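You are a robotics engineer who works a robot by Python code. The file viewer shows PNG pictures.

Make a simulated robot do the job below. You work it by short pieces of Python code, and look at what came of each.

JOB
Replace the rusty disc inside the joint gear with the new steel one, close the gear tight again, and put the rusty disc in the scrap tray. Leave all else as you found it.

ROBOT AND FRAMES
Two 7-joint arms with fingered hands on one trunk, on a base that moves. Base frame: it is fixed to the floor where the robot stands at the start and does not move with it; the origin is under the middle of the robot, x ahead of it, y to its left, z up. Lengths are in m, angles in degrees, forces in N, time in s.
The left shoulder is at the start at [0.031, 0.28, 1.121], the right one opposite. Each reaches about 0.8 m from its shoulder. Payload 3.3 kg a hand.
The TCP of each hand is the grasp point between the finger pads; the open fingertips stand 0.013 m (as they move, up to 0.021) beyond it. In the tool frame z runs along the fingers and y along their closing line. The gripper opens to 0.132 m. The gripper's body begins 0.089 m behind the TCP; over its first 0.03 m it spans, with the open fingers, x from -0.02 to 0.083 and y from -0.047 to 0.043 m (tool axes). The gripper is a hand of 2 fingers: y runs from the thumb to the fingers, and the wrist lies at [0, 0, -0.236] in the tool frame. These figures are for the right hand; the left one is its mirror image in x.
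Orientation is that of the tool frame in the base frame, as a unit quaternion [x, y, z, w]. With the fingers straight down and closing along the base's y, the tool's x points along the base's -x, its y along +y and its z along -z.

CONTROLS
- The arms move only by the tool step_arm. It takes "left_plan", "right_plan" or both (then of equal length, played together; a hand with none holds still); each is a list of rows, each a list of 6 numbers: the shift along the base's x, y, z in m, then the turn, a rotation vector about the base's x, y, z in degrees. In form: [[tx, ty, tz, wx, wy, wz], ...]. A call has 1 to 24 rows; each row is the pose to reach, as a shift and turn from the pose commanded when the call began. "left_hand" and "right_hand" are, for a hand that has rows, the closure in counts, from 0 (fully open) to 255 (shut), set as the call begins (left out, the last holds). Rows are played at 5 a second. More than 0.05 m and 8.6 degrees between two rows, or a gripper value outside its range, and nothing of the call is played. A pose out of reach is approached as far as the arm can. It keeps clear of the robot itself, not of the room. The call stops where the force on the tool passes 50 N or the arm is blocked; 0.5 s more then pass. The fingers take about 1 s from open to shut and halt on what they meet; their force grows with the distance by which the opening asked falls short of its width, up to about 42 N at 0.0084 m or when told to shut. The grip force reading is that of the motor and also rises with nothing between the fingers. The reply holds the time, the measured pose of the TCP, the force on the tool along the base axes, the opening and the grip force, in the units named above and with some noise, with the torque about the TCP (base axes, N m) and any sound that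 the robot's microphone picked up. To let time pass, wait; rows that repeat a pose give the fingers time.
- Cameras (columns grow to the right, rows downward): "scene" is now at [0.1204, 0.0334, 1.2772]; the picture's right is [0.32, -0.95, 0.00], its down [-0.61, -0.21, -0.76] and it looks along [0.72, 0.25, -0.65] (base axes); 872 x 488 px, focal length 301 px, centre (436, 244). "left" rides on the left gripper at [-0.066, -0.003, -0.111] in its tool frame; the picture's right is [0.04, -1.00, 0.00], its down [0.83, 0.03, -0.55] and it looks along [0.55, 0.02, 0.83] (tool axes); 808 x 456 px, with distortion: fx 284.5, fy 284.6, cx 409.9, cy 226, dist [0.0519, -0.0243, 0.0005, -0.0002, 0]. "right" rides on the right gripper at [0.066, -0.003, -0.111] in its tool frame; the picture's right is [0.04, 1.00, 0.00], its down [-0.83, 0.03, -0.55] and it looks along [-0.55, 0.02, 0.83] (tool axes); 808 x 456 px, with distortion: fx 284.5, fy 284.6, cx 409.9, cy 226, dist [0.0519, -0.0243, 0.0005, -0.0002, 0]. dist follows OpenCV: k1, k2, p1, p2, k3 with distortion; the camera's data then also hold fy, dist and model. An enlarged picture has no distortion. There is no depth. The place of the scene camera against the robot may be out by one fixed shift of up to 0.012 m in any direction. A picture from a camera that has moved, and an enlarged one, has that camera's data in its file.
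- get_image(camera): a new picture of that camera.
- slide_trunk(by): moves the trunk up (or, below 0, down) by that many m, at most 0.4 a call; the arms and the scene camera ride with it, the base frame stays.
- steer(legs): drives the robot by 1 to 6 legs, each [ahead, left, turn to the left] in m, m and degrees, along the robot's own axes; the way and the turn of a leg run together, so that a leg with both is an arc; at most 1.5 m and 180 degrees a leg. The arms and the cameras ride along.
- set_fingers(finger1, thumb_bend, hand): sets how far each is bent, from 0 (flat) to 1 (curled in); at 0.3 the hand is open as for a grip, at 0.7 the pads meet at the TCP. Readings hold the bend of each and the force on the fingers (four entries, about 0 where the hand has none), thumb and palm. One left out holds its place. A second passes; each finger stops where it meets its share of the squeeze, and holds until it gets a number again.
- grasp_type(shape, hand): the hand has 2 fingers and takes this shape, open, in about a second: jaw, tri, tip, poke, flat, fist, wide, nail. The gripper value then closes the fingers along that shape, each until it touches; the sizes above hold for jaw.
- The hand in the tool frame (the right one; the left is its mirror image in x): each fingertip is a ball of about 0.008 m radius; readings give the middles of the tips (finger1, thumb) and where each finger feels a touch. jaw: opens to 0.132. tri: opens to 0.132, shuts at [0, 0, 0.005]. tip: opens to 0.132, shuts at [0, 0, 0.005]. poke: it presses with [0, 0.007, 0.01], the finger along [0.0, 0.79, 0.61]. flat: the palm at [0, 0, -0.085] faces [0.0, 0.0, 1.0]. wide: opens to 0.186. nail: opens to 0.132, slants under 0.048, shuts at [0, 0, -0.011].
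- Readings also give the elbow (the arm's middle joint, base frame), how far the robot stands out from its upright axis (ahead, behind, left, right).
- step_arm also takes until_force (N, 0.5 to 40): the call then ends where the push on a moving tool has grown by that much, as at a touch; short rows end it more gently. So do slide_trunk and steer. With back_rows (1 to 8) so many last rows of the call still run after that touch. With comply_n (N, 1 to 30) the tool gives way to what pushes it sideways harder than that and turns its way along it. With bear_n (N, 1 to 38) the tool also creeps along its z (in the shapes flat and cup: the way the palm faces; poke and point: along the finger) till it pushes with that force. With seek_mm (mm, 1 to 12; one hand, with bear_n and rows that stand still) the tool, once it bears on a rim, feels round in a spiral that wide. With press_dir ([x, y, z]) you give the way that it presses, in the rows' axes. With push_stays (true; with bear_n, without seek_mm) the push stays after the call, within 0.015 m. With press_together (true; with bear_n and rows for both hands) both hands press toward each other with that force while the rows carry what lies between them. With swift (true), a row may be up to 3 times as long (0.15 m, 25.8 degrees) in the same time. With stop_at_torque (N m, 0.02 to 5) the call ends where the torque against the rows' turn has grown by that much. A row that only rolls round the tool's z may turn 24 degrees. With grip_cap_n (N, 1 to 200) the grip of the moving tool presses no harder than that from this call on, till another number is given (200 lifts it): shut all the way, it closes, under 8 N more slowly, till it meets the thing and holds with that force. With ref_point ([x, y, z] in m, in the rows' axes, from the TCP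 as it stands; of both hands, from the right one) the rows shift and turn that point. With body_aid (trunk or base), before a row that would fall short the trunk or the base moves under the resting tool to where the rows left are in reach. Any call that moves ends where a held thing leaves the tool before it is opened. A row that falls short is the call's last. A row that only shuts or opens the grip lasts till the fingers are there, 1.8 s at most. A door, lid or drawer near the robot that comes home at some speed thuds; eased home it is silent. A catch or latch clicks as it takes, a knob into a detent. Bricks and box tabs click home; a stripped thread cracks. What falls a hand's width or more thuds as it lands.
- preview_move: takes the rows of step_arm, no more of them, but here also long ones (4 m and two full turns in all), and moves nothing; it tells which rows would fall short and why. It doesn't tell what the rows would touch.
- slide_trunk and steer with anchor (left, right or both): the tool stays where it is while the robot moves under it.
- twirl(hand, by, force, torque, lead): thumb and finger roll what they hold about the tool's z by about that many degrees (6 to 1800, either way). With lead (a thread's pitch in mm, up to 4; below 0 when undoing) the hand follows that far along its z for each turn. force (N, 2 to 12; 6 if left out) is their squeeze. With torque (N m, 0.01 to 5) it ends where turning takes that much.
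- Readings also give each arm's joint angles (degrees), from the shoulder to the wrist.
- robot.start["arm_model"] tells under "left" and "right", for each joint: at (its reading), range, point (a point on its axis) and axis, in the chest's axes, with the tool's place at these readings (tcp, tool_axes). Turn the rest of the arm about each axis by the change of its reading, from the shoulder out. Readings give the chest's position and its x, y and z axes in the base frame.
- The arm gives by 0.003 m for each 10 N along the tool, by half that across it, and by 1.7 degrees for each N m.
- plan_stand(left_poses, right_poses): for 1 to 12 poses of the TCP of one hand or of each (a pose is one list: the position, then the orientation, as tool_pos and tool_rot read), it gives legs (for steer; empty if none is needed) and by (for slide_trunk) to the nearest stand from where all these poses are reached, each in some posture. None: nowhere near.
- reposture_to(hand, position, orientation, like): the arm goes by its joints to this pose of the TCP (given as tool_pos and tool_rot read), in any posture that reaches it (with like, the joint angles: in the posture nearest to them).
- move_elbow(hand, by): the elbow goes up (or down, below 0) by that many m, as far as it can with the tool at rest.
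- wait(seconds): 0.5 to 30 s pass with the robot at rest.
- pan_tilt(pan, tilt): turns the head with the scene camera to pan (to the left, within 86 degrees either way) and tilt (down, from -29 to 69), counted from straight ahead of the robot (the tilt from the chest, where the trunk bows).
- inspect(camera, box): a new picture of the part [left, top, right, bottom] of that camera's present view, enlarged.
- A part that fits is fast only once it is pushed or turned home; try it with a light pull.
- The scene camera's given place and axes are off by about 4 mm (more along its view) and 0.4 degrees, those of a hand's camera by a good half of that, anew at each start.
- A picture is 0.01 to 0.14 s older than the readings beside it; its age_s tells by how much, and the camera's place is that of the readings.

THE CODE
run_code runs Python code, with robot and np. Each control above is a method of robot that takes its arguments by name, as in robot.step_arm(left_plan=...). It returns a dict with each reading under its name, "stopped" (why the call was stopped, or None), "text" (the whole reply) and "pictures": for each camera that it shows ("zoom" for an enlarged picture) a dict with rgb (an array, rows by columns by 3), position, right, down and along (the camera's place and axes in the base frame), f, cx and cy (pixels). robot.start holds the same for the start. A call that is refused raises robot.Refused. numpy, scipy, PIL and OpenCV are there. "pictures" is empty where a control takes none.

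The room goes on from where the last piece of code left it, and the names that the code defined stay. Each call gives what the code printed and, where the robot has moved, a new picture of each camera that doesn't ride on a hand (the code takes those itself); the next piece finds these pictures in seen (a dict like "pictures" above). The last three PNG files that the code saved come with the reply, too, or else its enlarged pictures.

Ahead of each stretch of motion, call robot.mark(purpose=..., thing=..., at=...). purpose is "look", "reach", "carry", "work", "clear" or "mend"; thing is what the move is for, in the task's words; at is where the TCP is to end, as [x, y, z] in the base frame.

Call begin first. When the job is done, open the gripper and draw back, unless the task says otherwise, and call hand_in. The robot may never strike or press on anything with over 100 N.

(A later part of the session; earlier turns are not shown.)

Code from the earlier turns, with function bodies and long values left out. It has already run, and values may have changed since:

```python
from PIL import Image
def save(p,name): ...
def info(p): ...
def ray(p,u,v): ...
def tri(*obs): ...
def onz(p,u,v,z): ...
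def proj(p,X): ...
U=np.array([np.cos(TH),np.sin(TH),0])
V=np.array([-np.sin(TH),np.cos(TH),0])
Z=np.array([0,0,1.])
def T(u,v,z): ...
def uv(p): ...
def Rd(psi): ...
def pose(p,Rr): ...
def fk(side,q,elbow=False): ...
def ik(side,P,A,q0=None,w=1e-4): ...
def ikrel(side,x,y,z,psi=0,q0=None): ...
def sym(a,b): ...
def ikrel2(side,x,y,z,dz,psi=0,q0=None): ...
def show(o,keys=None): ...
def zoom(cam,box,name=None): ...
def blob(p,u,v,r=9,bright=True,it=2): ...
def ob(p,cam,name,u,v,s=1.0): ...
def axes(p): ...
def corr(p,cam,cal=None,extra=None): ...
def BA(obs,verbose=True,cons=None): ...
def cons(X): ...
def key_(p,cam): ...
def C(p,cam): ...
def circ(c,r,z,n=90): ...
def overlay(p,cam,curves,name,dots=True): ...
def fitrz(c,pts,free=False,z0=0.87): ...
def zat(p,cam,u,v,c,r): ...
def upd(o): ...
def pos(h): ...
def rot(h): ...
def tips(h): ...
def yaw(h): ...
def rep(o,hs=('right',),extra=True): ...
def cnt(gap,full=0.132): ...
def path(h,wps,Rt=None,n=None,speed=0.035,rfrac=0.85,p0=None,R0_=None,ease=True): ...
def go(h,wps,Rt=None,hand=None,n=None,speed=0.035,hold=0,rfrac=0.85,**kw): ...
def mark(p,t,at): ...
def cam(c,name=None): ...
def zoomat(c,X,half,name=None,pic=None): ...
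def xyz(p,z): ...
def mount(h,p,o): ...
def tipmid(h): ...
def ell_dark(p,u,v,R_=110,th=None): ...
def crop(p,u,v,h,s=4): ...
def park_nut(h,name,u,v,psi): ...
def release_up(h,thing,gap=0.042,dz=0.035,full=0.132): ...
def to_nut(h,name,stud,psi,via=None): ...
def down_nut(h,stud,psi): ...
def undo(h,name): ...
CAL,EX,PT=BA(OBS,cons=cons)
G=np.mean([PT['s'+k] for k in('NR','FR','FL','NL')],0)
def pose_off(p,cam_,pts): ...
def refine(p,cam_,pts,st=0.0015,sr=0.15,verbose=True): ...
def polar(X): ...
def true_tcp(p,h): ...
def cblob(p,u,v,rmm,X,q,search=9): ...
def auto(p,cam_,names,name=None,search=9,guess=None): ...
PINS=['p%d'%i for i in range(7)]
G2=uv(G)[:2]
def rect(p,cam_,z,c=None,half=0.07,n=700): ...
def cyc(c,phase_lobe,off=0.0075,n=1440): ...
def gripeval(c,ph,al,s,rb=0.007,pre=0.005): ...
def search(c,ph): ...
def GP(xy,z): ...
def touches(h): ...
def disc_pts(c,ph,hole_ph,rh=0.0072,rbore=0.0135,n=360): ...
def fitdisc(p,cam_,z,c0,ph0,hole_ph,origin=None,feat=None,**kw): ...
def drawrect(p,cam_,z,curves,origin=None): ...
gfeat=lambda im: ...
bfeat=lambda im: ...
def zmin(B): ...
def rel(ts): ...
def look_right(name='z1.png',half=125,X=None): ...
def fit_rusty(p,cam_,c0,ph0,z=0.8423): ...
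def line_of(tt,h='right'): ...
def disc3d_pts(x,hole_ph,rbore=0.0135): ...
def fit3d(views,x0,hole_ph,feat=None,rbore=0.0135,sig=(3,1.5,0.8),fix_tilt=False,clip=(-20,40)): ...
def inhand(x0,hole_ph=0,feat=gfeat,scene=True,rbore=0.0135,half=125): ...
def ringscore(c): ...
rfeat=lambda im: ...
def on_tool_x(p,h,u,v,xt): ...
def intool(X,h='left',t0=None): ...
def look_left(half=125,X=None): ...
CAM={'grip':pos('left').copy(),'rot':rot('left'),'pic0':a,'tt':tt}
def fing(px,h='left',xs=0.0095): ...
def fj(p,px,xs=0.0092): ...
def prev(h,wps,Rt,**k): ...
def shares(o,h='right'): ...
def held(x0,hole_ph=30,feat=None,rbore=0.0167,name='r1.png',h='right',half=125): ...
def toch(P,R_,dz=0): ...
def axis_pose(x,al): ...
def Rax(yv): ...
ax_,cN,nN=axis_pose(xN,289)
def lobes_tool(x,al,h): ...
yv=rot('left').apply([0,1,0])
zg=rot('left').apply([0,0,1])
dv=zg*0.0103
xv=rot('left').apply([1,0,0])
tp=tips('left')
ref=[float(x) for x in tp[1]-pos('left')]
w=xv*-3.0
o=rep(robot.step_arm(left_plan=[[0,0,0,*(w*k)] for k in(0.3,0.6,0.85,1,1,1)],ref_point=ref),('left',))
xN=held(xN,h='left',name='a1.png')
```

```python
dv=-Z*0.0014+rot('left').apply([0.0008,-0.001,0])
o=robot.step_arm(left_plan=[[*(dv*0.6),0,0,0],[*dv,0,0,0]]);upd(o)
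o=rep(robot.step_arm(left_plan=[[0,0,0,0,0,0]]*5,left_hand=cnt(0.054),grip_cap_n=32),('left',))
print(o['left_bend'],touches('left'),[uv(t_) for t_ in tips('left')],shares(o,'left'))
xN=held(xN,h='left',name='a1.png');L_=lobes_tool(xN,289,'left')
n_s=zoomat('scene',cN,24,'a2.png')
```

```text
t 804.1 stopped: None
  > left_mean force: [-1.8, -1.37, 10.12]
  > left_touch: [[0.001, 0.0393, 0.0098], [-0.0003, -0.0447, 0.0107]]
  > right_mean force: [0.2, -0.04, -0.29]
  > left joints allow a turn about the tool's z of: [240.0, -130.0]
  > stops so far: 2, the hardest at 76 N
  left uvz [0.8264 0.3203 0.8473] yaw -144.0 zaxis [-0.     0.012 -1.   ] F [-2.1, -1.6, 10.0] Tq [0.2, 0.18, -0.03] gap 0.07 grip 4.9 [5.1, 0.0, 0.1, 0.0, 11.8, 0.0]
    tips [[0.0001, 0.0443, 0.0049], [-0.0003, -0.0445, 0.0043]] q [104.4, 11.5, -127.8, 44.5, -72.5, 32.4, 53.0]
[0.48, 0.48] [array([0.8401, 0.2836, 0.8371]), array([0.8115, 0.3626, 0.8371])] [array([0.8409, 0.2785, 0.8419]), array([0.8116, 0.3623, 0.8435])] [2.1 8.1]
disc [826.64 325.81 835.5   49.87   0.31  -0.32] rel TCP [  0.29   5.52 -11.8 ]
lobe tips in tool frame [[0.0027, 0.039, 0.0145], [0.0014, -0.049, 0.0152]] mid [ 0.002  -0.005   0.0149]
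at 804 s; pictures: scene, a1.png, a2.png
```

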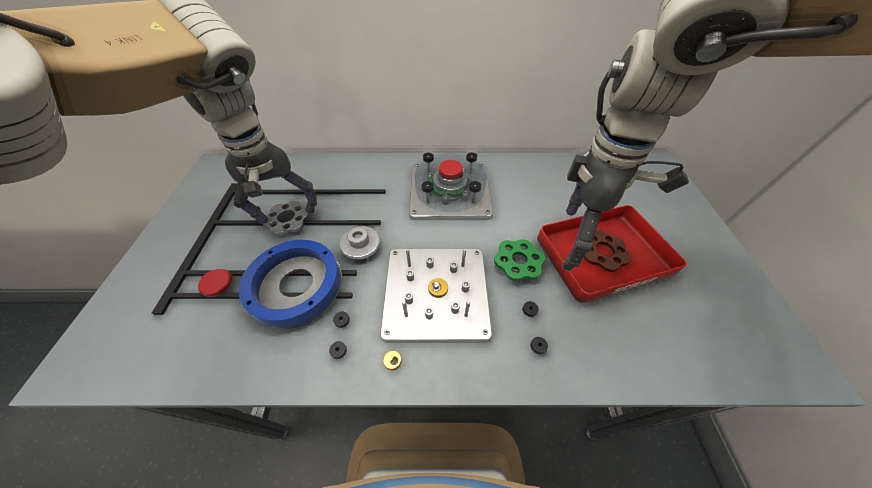

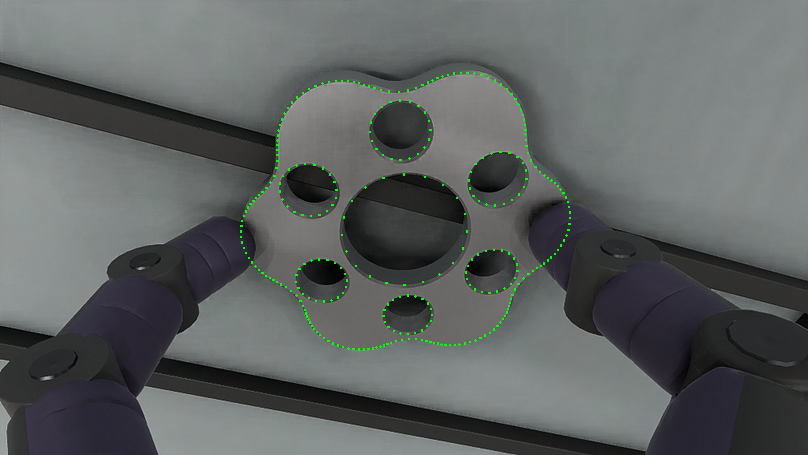

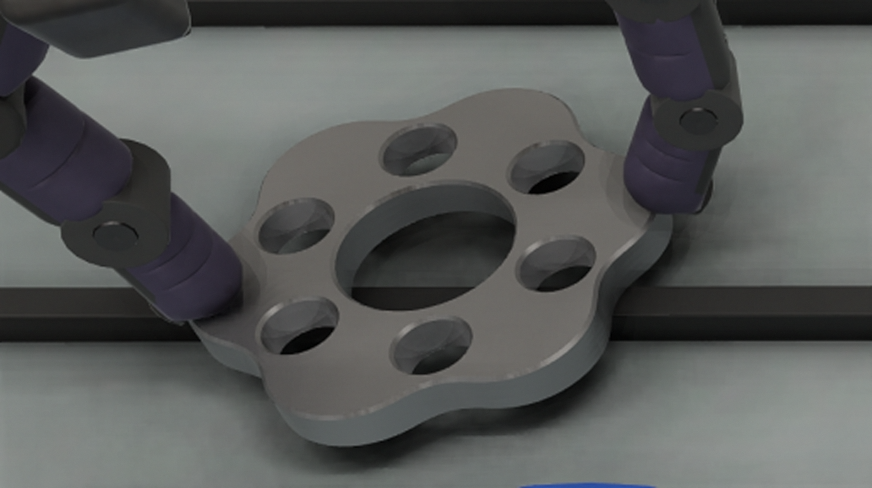

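```python
xv=rot('left').apply([1,0,0]);tp=tips('left');ref=[float(x) for x in tp[1]-pos('left')]
w=xv*-1.3;dv=rot('left').apply([0.0006,-0.0015,0])
o=rep(robot.step_arm(left_plan=[[*(dv*k),*(w*k)] for k in(0.6,1,1,1,1,1,1)],ref_point=ref,left_hand=cnt(0.053),grip_cap_n=32),('left',))
print(o['left_bend'],touches('left'),[uv(t_) for t_ in tips('left')],shares(o,'left'))
xN=held(xN,h='left',name='a1.png');L_=lobes_tool(xN,289,'left')
n_s=zoomat('scene',cN,24,'a2.png')
```

```text
t 806.0 stopped: None
  > left_mean force: [-1.78, -1.27, 10.09]
  > left_touch: [[0.0009, 0.0422, 0.0138], [0.0, -0.0447, 0.0117]]
  > right_mean force: [0.16, -0.19, -0.12]
  > left joints allow a turn about the tool's z of: [240.0, -130.0]
  > stops so far: 2, the hardest at 76 N
  left uvz [0.8255 0.3229 0.8485] yaw -143.9 zaxis [ 0.006 -0.012 -1.   ] F [-1.9, -1.1, 10.7] Tq [0.12, 0.11, 0.02] gap 0.0665 grip 16.5 [14.4, 0.0, 0.0, 0.1, 18.5, 0.0]
    tips [[-0.0004, 0.0431, 0.0056], [0.0003, -0.0422, 0.004]] q [104.6, 13.5, -126.3, 46.0, -72.1, 31.7, 52.9]
[0.5, 0.5] [array([0.8402, 0.2831, 0.8353]), array([0.8109, 0.365 , 0.8362])] [array([0.8392, 0.2819, 0.8435]), array([0.812 , 0.3628, 0.8439])] [3.1 7. ]
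disc [826.28 325.23 836.48  49.56  -0.72  -0.31] rel TCP [  0.81   2.36 -12.02]
lobe tips in tool frame [[0.0019, 0.0419, 0.015], [0.0012, -0.0461, 0.015]] mid [ 0.0015 -0.0021  0.015 ]
at 806 s; pictures: scene, a1.png, a2.png
```

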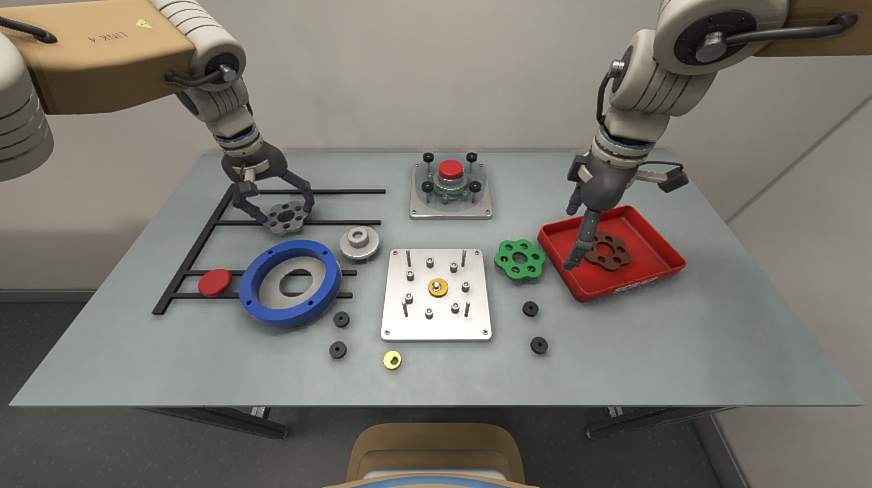

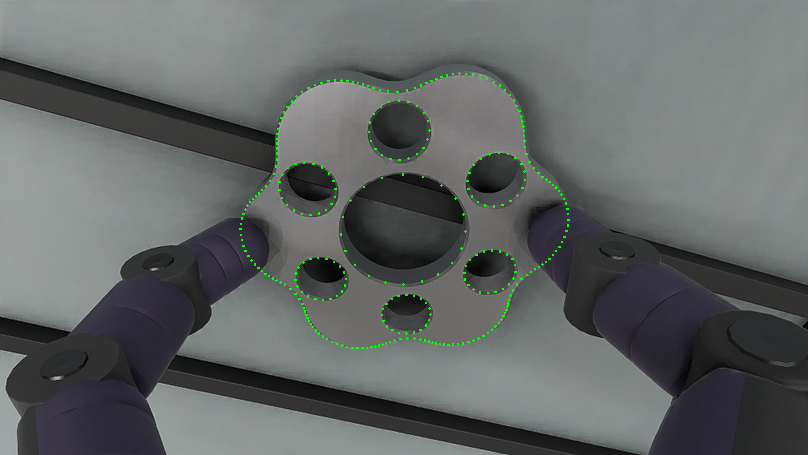

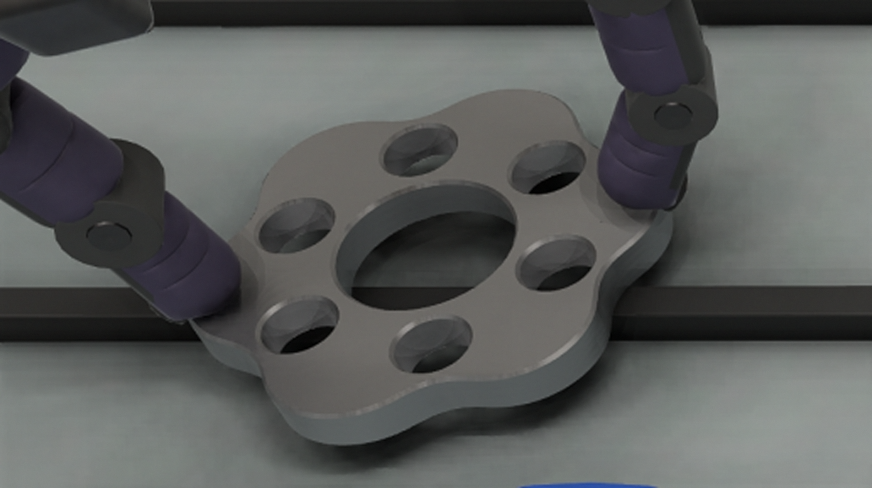

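```python
o=rep(robot.step_arm(left_plan=[[0,0,0,0,0,0]]*4,left_hand=cnt(0.049),grip_cap_n=32),('left',))
print(o['left_bend'],touches('left'),[uv(t_) for t_ in tips('left')],shares(o,'left'))
n_s=zoomat('scene',cN,24,'a2.png')
```

```text
t 807.3 stopped: None
  > left_mean force: [-1.88, -1.03, 10.05]
  > left_touch: [[0.0017, 0.0434, 0.0143], [-0.0004, -0.0441, 0.0124]]
  > right_mean force: [0.21, 0.12, 0.02]
  > left joints allow a turn about the tool's z of: [240.0, -130.0]
  > stops so far: 2, the hardest at 76 N
  left uvz [0.8255 0.323  0.8484] yaw -143.9 zaxis [ 0.006 -0.012 -1.   ] F [-2.2, -1.0, 10.8] Tq [0.15, 0.12, 0.01] gap 0.0664 grip 26.8 [24.0, 0.0, 0.1, 0.0, 27.9, 0.0]
    tips [[-0.0004, 0.0431, 0.0056], [0.0003, -0.0422, 0.004]] q [104.6, 13.5, -126.3, 46.0, -72.1, 31.7, 52.9]
[0.5, 0.49] [array([0.8414, 0.2823, 0.8347]), array([0.8108, 0.3643, 0.8354])] [array([0.8393, 0.282 , 0.8434]), array([0.812 , 0.3629, 0.8438])] [2.7 7.3]
at 807 s; pictures: scene, a2.png
```

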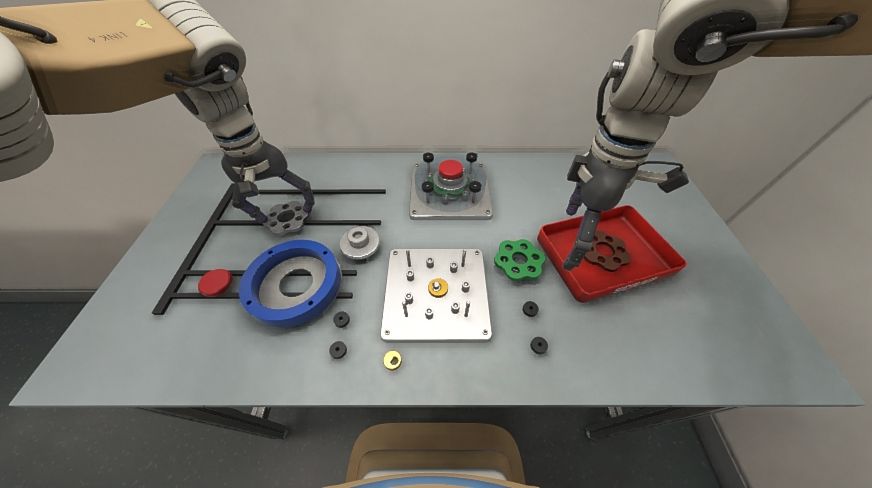

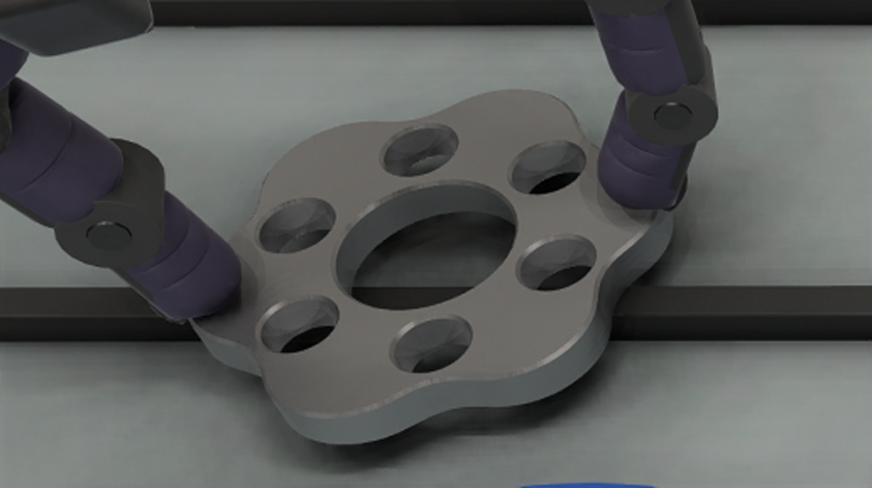

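```python
mark('carry','new steel disc',GP(np.array([0,-0.0035]),0.852))
o=rep(robot.step_arm(left_plan=[[0,0,z,0,0,0] for z in (0.002,0.0045,0.007,0.0095,0.0095,0.0095)]),('left',))
print(o['left_bend'],touches('left'),[uv(t_) for t_ in tips('left')],shares(o,'left'))
xN=held(xN+[0,0,6,0,0,0],h='left',name='a1.png');L_=lobes_tool(xN,289,'left')
n_s=zoomat('scene',cN,24,'a2.png')
```

```text
t 808.6 stopped: None
  > left_mean force: [-0.3, 0.39, -2.55]
  > left_touch: [[0.0008, 0.0428, 0.0146], [0.0007, -0.0446, 0.0128]]
  > right_mean force: [-0.26, 0.28, 0.24]
  > left joints allow a turn about the tool's z of: [240.0, -130.0]
  > stops so far: 2, the hardest at 76 N
  left uvz [0.8276 0.3242 0.8538] yaw -144.0 zaxis [ 0.008 -0.018 -1.   ] F [0.4, -0.2, -2.5] Tq [0.03, -0.03, -0.01] gap 0.0663 grip 32.2 [28.4, 0.0, 0.1, 0.1, 31.5, 0.1]
    tips [[-0.0004, 0.0431, 0.0056], [0.0003, -0.0422, 0.004]] q [105.3, 14.0, -125.8, 46.7, -72.6, 31.6, 52.7]
[0.5, 0.5] [array([0.8424, 0.2838, 0.84  ]), array([0.8138, 0.3664, 0.8401])] [array([0.8412, 0.2832, 0.849 ]), array([0.8141, 0.3641, 0.849 ])] [-1.3 -1.2]
disc [827.2  325.55 840.99  49.57  -0.88  -0.07] rel TCP [ -0.35   1.34 -12.81]
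lobe tips in tool frame [[0.0005, 0.0424, 0.016], [-0.0004, -0.0456, 0.0156]] mid [ 0.0001 -0.0016  0.0158]
at 809 s; pictures: scene, a1.png, a2.png
```

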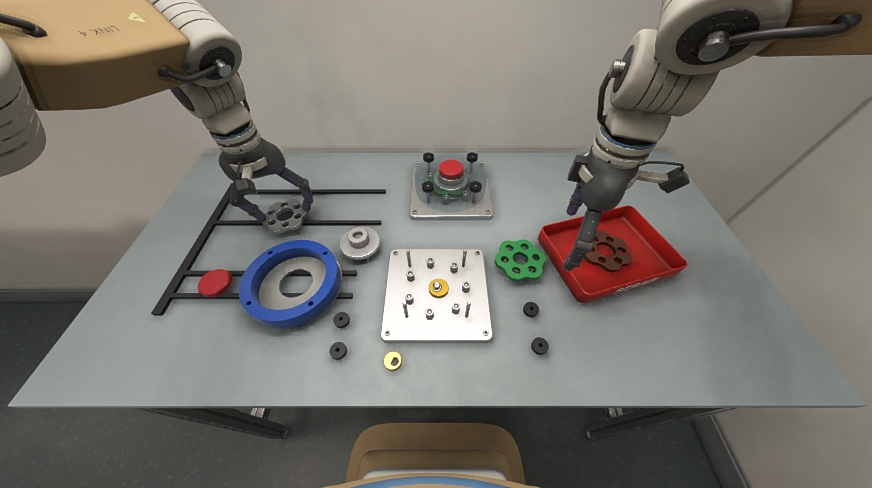

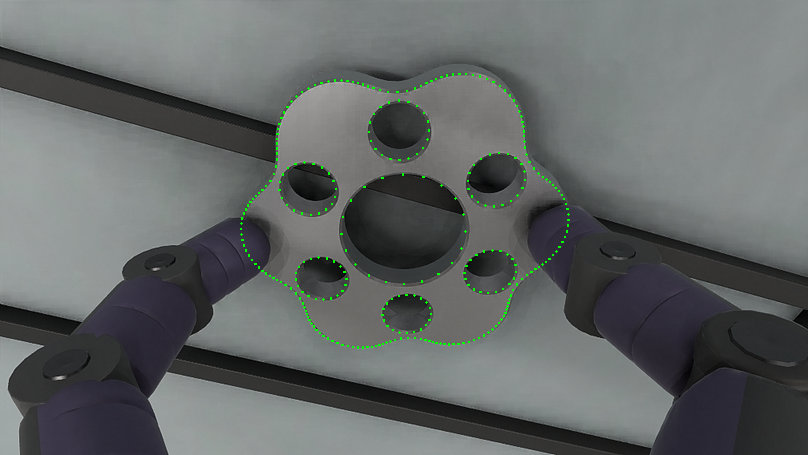

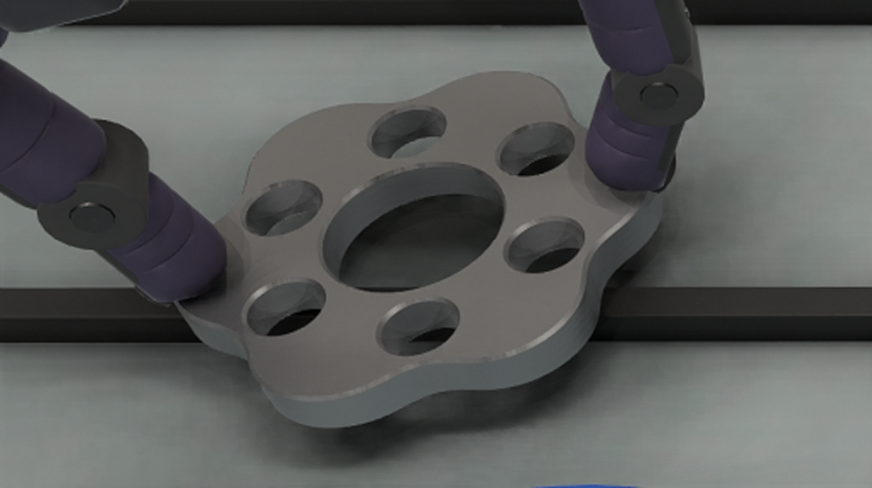

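```python
p0=pos('left');hov=T(0.6663-0.0016,0.0262-0.0035,0.892)
Rt=Rd(106.8)
wps=[xyz(p0+(hov-p0)*0.03,0.880),xyz(p0+(hov-p0)*0.2,0.908),xyz(p0+(hov-p0)*0.6,0.920),xyz(p0+(hov-p0)*0.95,0.916),xyz(hov,0.904),hov]
rows=path('left',wps,Rt,n=22,rfrac=0.88)
pv=robot.preview_move(left_plan=rows)['text'];print(pv)
if 'every row' in pv:
    o=rep(robot.step_arm(left_plan=rows),('left',))
    print(touches('left'),shares(o,'left'))
    def seatview(h,x0,hole_ph,feat,rbore,scene=True,name='a1.png',names=None):
        a=zoomat(h,T(x0[0]/1000,x0[1]/1000,x0[2]/1000-0.012),150)
        auto(a,h,names or ['sNR','sFR','sNL','sFL']+PINS,search=12);tt=true_tcp(a,h)
        views=[(a,h)]
        x=fit3d(views,x0,hole_ph,feat=feat,rbore=rbore);print('hand cam: tcp',uv(tt)-np.r_[G2,0],'disc',(x-np.r_[G2*1000,0,0,0,0]).round(2))
        overlay(a,h,[disc3d_pts(x,hole_ph,rbore)[2][::2],np.array([PT[n] for n in ['sNR','sFR','sNL','sFL']+PINS])],name)
        if scene:
            c1=zoomat('scene',xyz(G,0.86),42);auto(c1,'scene',['sNR','sNL','sFR','sFL']+PINS,search=12)
            x=fit3d(views+[(c1,'scene')],x,hole_ph,feat=feat,rbore=rbore);print('both: disc',(x-np.r_[G2*1000,0,0,0,0]).round(2))
            overlay(c1,'scene',[disc3d_pts(x,hole_ph,rbore)[2][::2]],'a2.png')
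        return x,tt
    pu=uv(pos('left'))*1000
    xS,tt=seatview('left',[pu[0]+1.6,pu[1],pu[2]-12,0.3,0,0],30,None,0.0167)
```

```text
every row is in reach
left fingertips at the last pose, as now bent (base frame): [[0.589, 0.203, 0.887], [0.67, 0.228, 0.888]]
t 814.1 stopped: None
  > left_touch: [[0.0003, 0.0425, 0.0142], [-0.0003, -0.0458, 0.0128]]
  > left joints allow a turn about the tool's z of: [10.0, -170.0]
  > stops so far: 2, the hardest at 76 N
  left uvz [0.6657 0.0229 0.8932] yaw 106.8 zaxis [ 0.002 -0.003 -1.   ] F [-0.2, -0.2, -3.3] Tq [-0.02, -0.01, 0.03] gap 0.0663 grip 32.1 [26.3, 0.1, 0.1, 0.0, 27.7, 0.1]
    tips [[-0.0004, 0.0431, 0.0056], [-0.0003, -0.0411, 0.0048]] q [119.5, -13.9, -112.7, 81.2, -64.3, 29.7, 6.5]
[array([0.6232, 0.0227, 0.8789]), array([0.7115, 0.023 , 0.8805])] [-1.7 -1.6]
refine left [-0.7 -0.1  2.2] [-0.12  0.01  0.03] res 1.56
{'sNL': 1.2, 'sFL': 1.2, 'p0': 0.8, 'p4': 1.6, 'p5': 1.4, 'p6': 0.1}
hand cam: tcp [-0.0014 -0.0036  0.8955] disc [  0.17  -2.62 882.5    0.95  -4.68  -0.37]
refine scene [ 0.7 -0.1 -1.3] [-0.01 -0.03 -0.03] res 2.16
{'sNR': 1.1, 'sNL': 2.1, 'sFR': 1.7, 'sFL': 2.0, 'p3': 2.2, 'p4': 1.3, 'p5': 1.3, 'p6': 1.1}
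both: disc [  0.02  -4.38 881.74   0.64   0.49  -1.66]
at 814 s; pictures: scene, a1.png, a2.png
```

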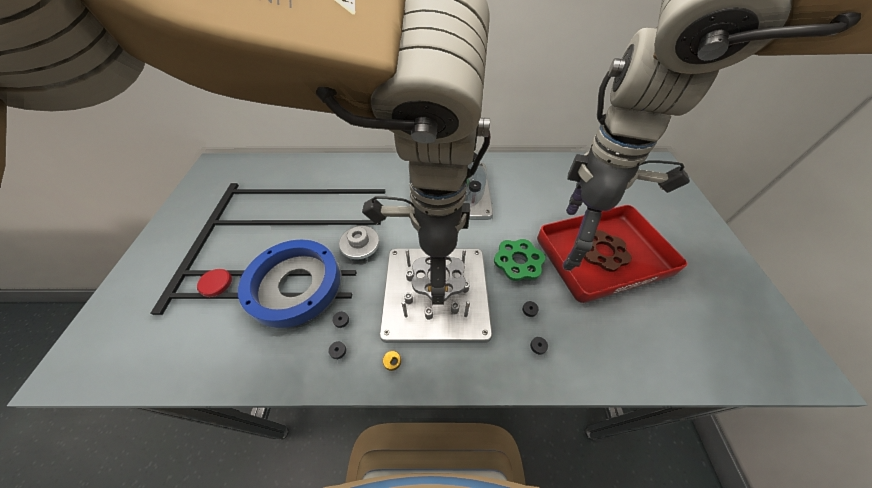

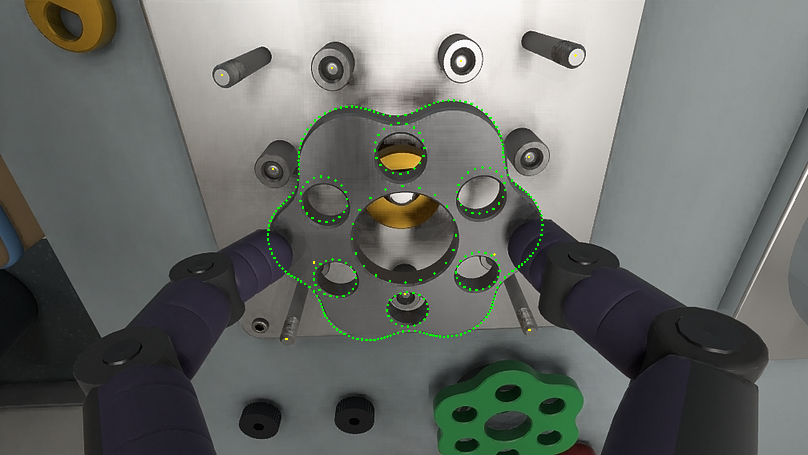

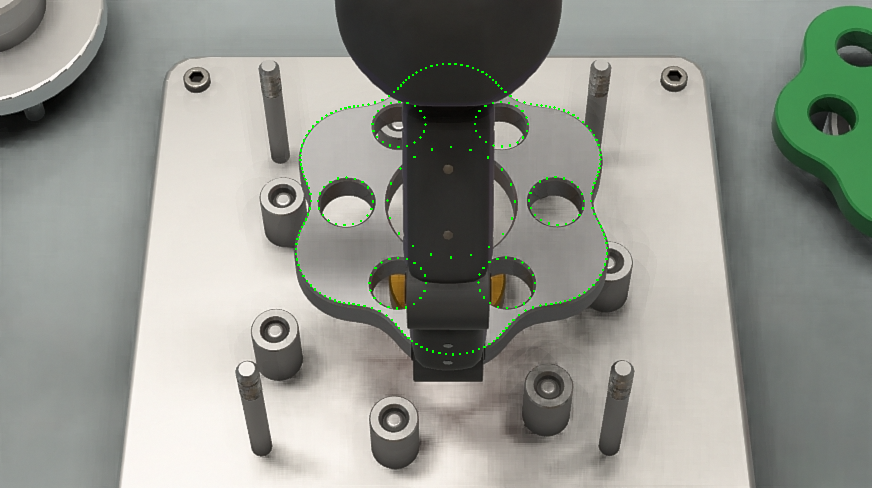

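```python
dv=V*0.0004
o=rep(robot.step_arm(left_plan=[[*(dv*k-Z*0.0185*k),0,0,0] for k in(0.3,0.7,1)]),('left',))
print(touches('left'),shares(o,'left'))
a=zoomat('left',xyz(G,0.85),135);auto(a,'left',['sNR','sFR','sNL','sFL']+PINS,search=12);tt=true_tcp(a,'left');print(uv(tt)-np.r_[G2,0])
c1=zoomat('scene',xyz(G,0.86),42);auto(c1,'scene',['sNR','sNL','sFR','sFL']+PINS,search=12)
xS=fit3d([(a,'left'),(c1,'scene')],[666.3,22.5,tt[2]*1000-13.5,0.5,0,0],30,rbore=0.0167,sig=(1.5,0.8));print((xS-np.r_[G2*1000,0,0,0,0]).round(2))
overlay(a,'left',[disc3d_pts(xS,30,0.0167)[2][::2]],'a1.png');overlay(c1,'scene',[disc3d_pts(xS,30,0.0167)[2][::2]],'a2.png')
zr=zoomat('right',xyz(G,0.855),50,'a3.png')
```

```text
t 815.0 stopped: None
  > left_touch: [[0.001, 0.0427, 0.0142], [0.0003, -0.0456, 0.0136]]
  > left joints allow a turn about the tool's z of: [10.0, -170.0]
  > stops so far: 2, the hardest at 76 N
  left uvz [0.6661 0.0238 0.8728] yaw 106.8 zaxis [ 0.003 -0.    -1.   ] F [0.3, -0.1, -2.2] Tq [0.03, -0.04, -0.01] gap 0.0663 grip 32.4 [26.2, 0.1, 0.0, 0.0, 27.6, 0.1]
    tips [[-0.0004, 0.0431, 0.0056], [-0.0003, -0.0411, 0.0048]] q [116.9, -14.2, -114.0, 81.2, -63.3, 27.4, 6.7]
[array([0.6234, 0.0229, 0.8585]), array([0.7117, 0.0234, 0.8593])] [-1.6 -0.6]
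refine left [ 0.1 -0.4  1.4] [-0.12 -0.    0.05] res 1.7999999999999998
{'sFL': 1.8, 'p0': 1.3, 'p3': 1.0, 'p4': 1.1, 'p5': 1.6, 'p6': 0.3}
[-0.0002 -0.003   0.8743]
refine scene [ 0.6 -0.1 -1. ] [-0.02 -0.04 -0.  ] res 2.16
{'sNR': 1.0, 'sNL': 2.0, 'sFR': 1.9, 'sFL': 2.1, 'p1': 0.6, 'p2': 1.0, 'p3': 1.1, 'p4': 1.1, 'p5': 1.3, 'p6': 1.2}
[  0.73  -3.76 862.46   0.67  -0.52  -1.15]
at 815 s; pictures: scene, a1.png, a2.png, a3.png
```

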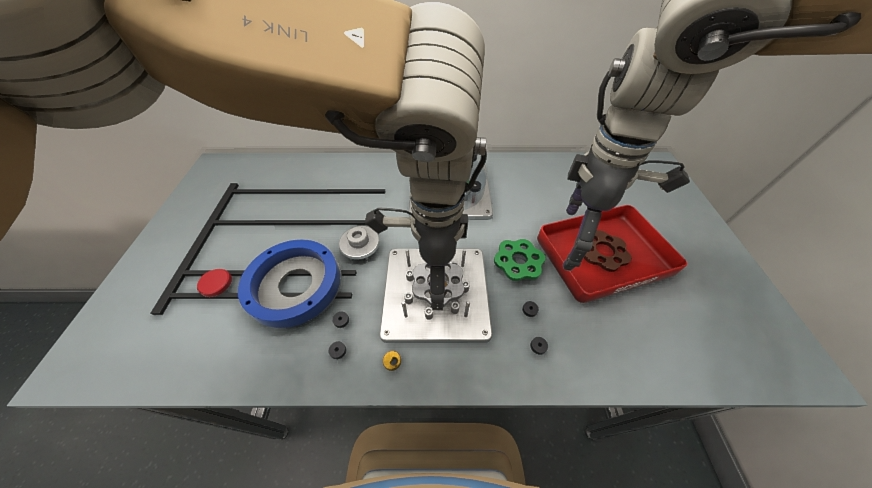

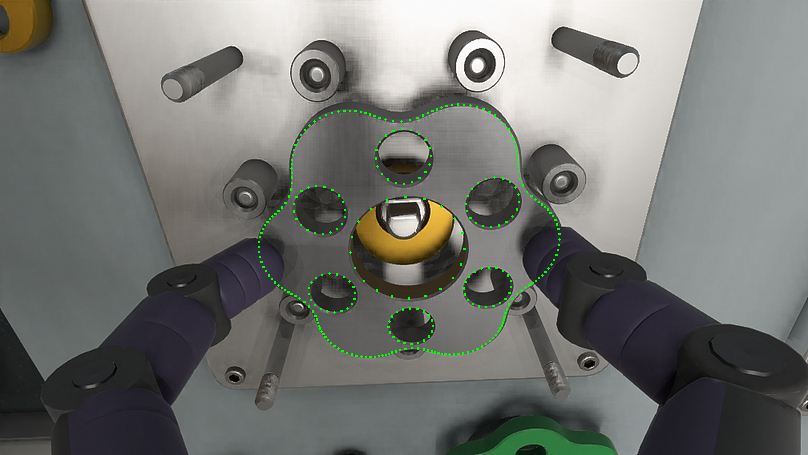

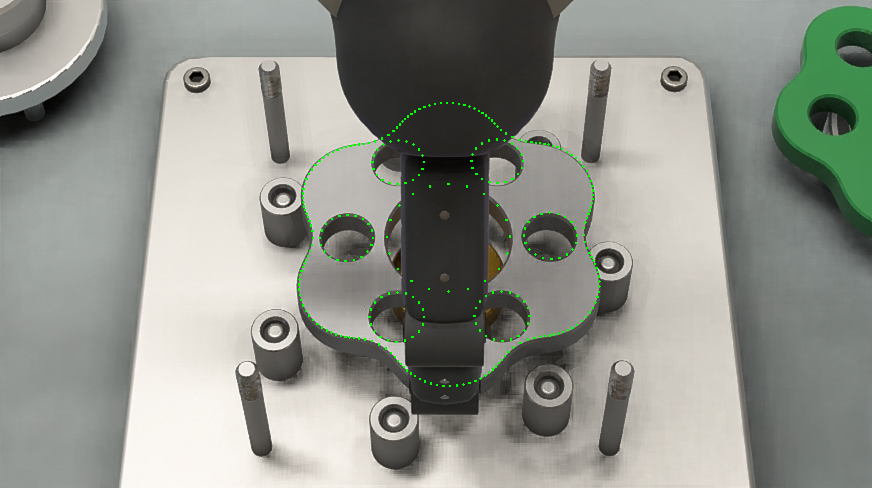

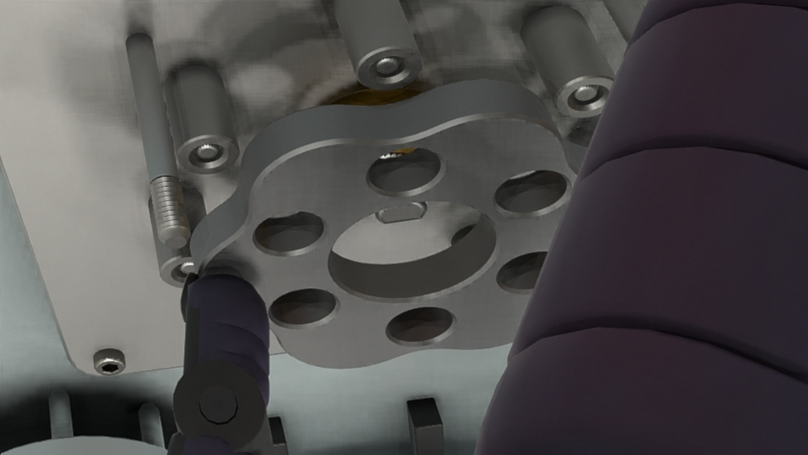

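```python
dv=U*-0.0011
rows=[[*(dv*min(1,k*4)-Z*0.0225*k),0,0,0] for k in np.linspace(0.1,1,10)]
o=rep(robot.step_arm(left_plan=rows,until_force=6),('left',))
print(touches('left'),shares(o,'left'))
a=zoomat('left',xyz(G,0.845),125);auto(a,'left',['sNR','sFR','sNL','sFL']+PINS,search=12);tt=true_tcp(a,'left');print(uv(tt)-np.r_[G2,0])
c1=zoomat('scene',xyz(G,0.86),42);auto(c1,'scene',['sNR','sNL','sFR','sFL']+PINS,search=12)
xS=fit3d([(a,'left'),(c1,'scene')],[666.3,22.5,tt[2]*1000-12,0.5,0,0],30,rbore=0.0167,sig=(1.5,0.8));print((xS-np.r_[G2*1000,0,0,0,0]).round(2))
overlay(a,'left',[disc3d_pts(xS,30,0.0167)[2][::2]],'a1.png');overlay(c1,'scene',[disc3d_pts(xS,30,0.0167)[2][::2]],'a2.png')
zr=zoomat('right',xyz(G,0.845),50,'a3.png')
```

```text
t 817.8 stopped: stopped in row 10 (left hand): the force on the tool changed by as much as was asked; the commanded pose now lies on the row's line, as far along as the tool got
  > left_touch: [[0.0007, 0.0428, 0.0139], [0.0004, -0.0471, 0.0133]]
  > left joints allow a turn about the tool's z of: [10.0, -170.0]
  > stops so far: 2, the hardest at 76 N
  > stopped in row 10 (left hand): the force on the tool changed by as much as was asked; the commanded pose now lies on the row's line, as far along as the tool got
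  left uvz [0.665  0.0237 0.8533] yaw 106.8 zaxis [ 0.001 -0.002 -1.   ] F [0.1, 1.3, -1.0] Tq [-0.02, 0.04, -0.04] gap 0.0663 grip 31.9 [26.5, 0.0, 0.1, 0.0, 27.6, 0.0]
    tips [[-0.0004, 0.0431, 0.0056], [0.0002, -0.0424, 0.0042]] q [114.2, -14.9, -115.3, 80.6, -62.3, 25.3, 6.8]
[array([0.6222, 0.0231, 0.8394]), array([0.7121, 0.0232, 0.8401])] [ 0. -1.]
refine left [-0.5 -0.7  2.5] [-0.07  0.05  0.03] res 1.44
{'p0': 0.4, 'p1': 0.8, 'p2': 0.3, 'p3': 0.8, 'p4': 1.5, 'p5': 1.2, 'p6': 1.1}
[-0.002  -0.0033  0.8559]
refine scene [ 0.3  0.1 -0.6] [-0.05 -0.07  0.03] res 2.28
{'sNR': 1.0, 'sNL': 2.0, 'sFL': 2.3, 'p2': 0.5, 'p3': 1.0, 'p4': 1.0, 'p5': 1.2, 'p6': 1.0}
[ -0.57  -3.99 844.44   0.79   0.48  -1.28]
at 818 s; pictures: scene, a1.png, a2.png, a3.png
```

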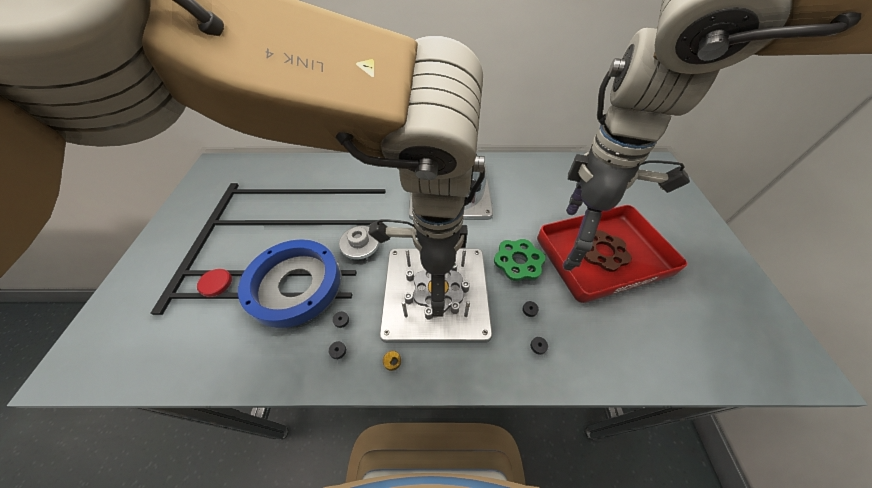

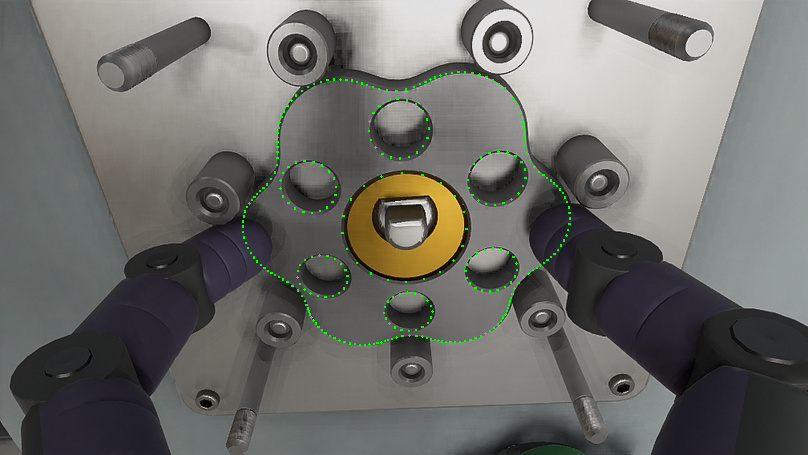

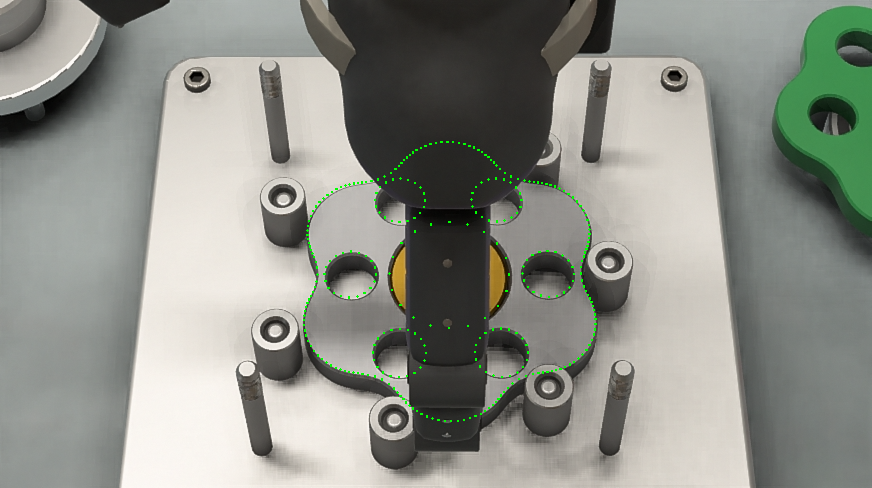

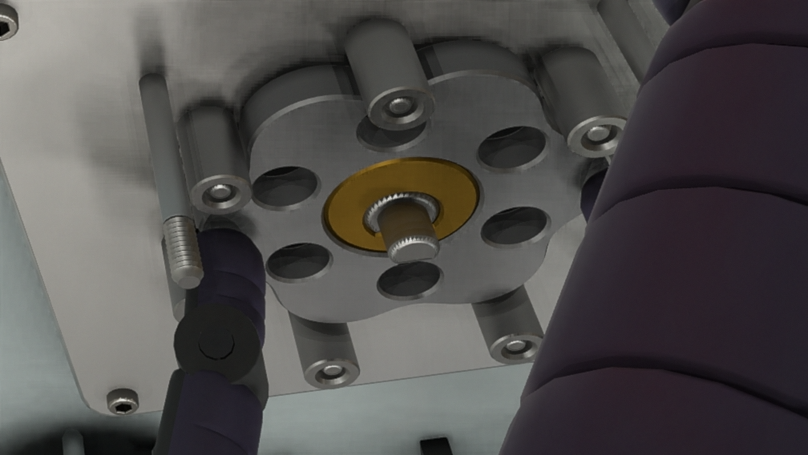

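```python
p0=pos('left');hov=xyz(CAM['spot'],0.868)
mark('clear','new steel disc',xyz(p0,0.89))
rows=[[0,0,-0.0008,0,0,0],[0,0,-0.0008,0,0,0],[0,0,0.003,0,0,0],[0,0,0.016,0,0,0],[0,0,0.033,0,0,0]]
o=rep(robot.step_arm(left_plan=rows,left_hand=cnt(0.078)),('left',),False)
mark('reach','upper brass cam of the joint gear',CAM['spot'])
p0=pos('left')
o=go('left',[xyz(p0+(hov-p0)*0.1,0.903),xyz(p0+(hov-p0)*0.65,0.903),hov],Rd(197))
o=rep(robot.grasp_type(shape='nail',hand='left'),('left',),False)
cl=zoomat('left',xyz(CAM['spot'],0.828),60,'a1.png');cs_=zoomat('scene',xyz(CAM['spot'],0.828),22,'a2.png')
gs=zoomat('scene',xyz(G,0.845),42,'s1.png')
```

```text
t 819.9 stopped: None
  > left joints allow a turn about the tool's z of: [0.0, -170.0]
  > stops so far: 2, the hardest at 76 N
  left uvz [0.663  0.0218 0.8859] yaw 106.8 zaxis [ 0.002 -0.003 -1.   ] F [0.7, -0.9, -0.8] Tq [-0.02, -0.01, -0.04] gap 0.0791 grip 0.1 [0.1, 0.1, 0.1, 0.0, 0.0, 0.0]
t 824.3 stopped: None
  > left joints allow a turn about the tool's z of: [300.0, -50.0]
  > stops so far: 2, the hardest at 76 N
  left uvz [0.5535 0.0913 0.8694] yaw -163.2 zaxis [ 0.  0. -1.] F [-0.8, -0.2, -0.8] Tq [-0.02, 0.02, -0.01] gap 0.0792 grip 0.1 [0.0, 0.0, 0.0, 0.0, 0.1, 0.1]
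    tips [[0.0001, 0.0475, 0.005], [0.0, -0.048, 0.0042]] q [114.9, -0.8, -101.8, 121.8, -68.1, 12.6, 122.3]
t 825.2 stopped: None
  > stops so far: 2, the hardest at 76 N
  left uvz [0.5537 0.0912 0.8696] yaw -163.1 zaxis [-0.    -0.002 -1.   ] F [0.0, 0.0, -0.3] Tq [0.02, 0.0, 0.0] gap 0.1312 grip 0.0 [0.0, 0.0, 0.0, 0.0, 0.1, 0.0]
at 825 s; pictures: scene, a1.png, a2.png, s1.png
```

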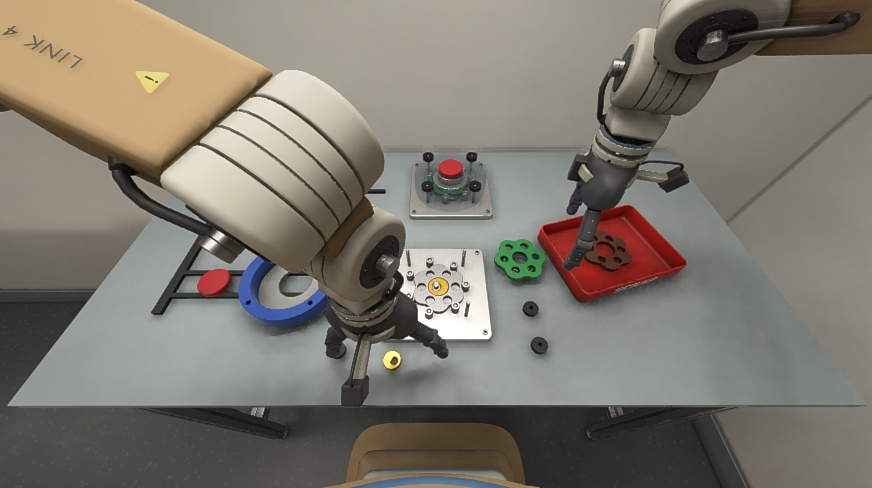

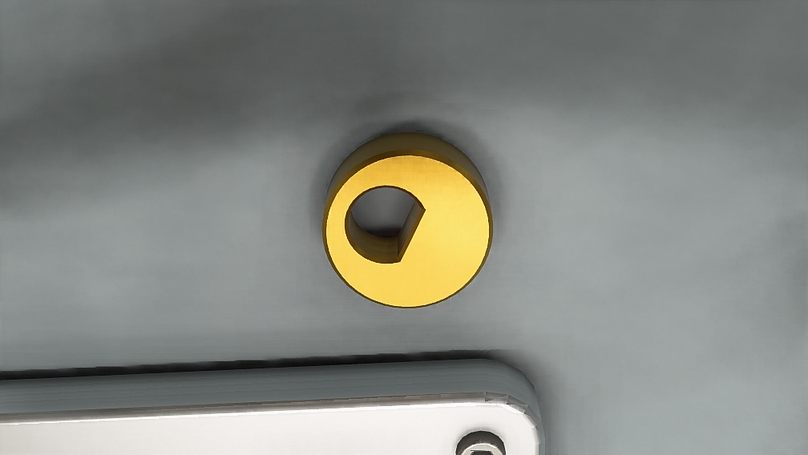

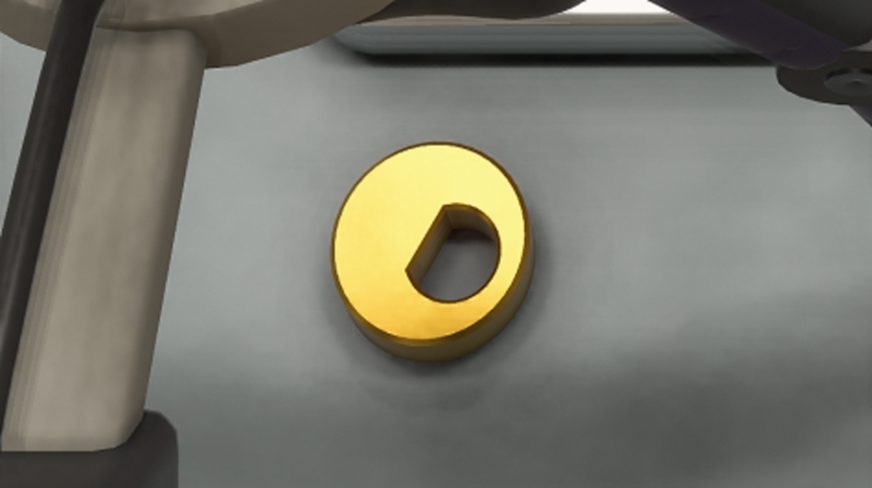

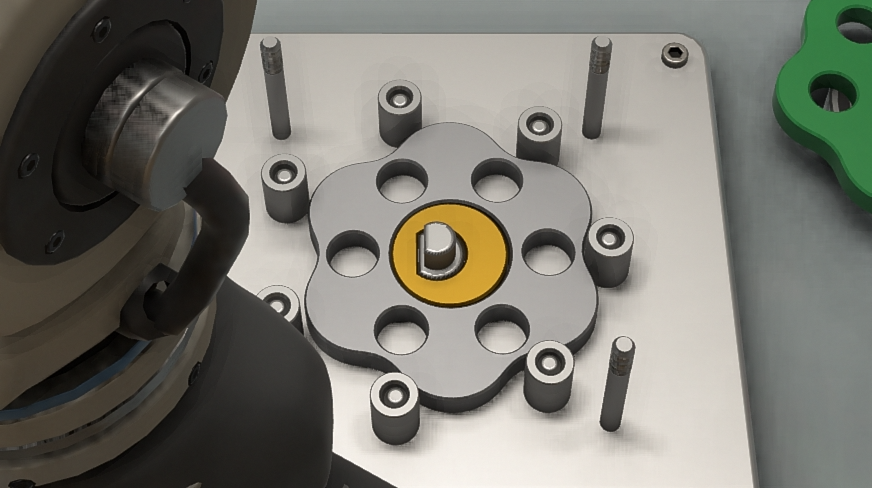

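```python
cc=uv(CAM['spot'])[:2]
r1=rect(cl,'left',0.829,cc,half=0.02,n=500);r2=rect(cs_,'scene',0.829,cc,half=0.02,n=500)
Image.fromarray(np.hstack([r1,r2])).save('a1.png')
auto(gs,'scene',['sNR','sFR','sFL']+PINS,search=12)
sh=zoomat('scene',xyz(G,0.85),22);auto(sh,'scene',PINS,search=14) if False else None
shl=zoomat('left',xyz(G,0.85),70);
r3=rect(gs,'scene',0.8565,G2,half=0.02,n=500);r4=rect(gs,'scene',0.8426,G2,half=0.02,n=500)
Image.fromarray(np.hstack([r3,r4])).save('a2.png');save(shl,'a3.png')
```

```text
refine scene [-0.1 -0.2  0.3] [ 0.02 -0.05 -0.06] res 1.2
{'sNR': 1.2, 'p0': 0.3, 'p1': 0.2, 'p2': 0.3, 'p3': 0.4, 'p4': 0.4, 'p5': 0.6, 'p6': 0.3}
at 825 s; pictures: a1.png, a2.png, a3.png
```

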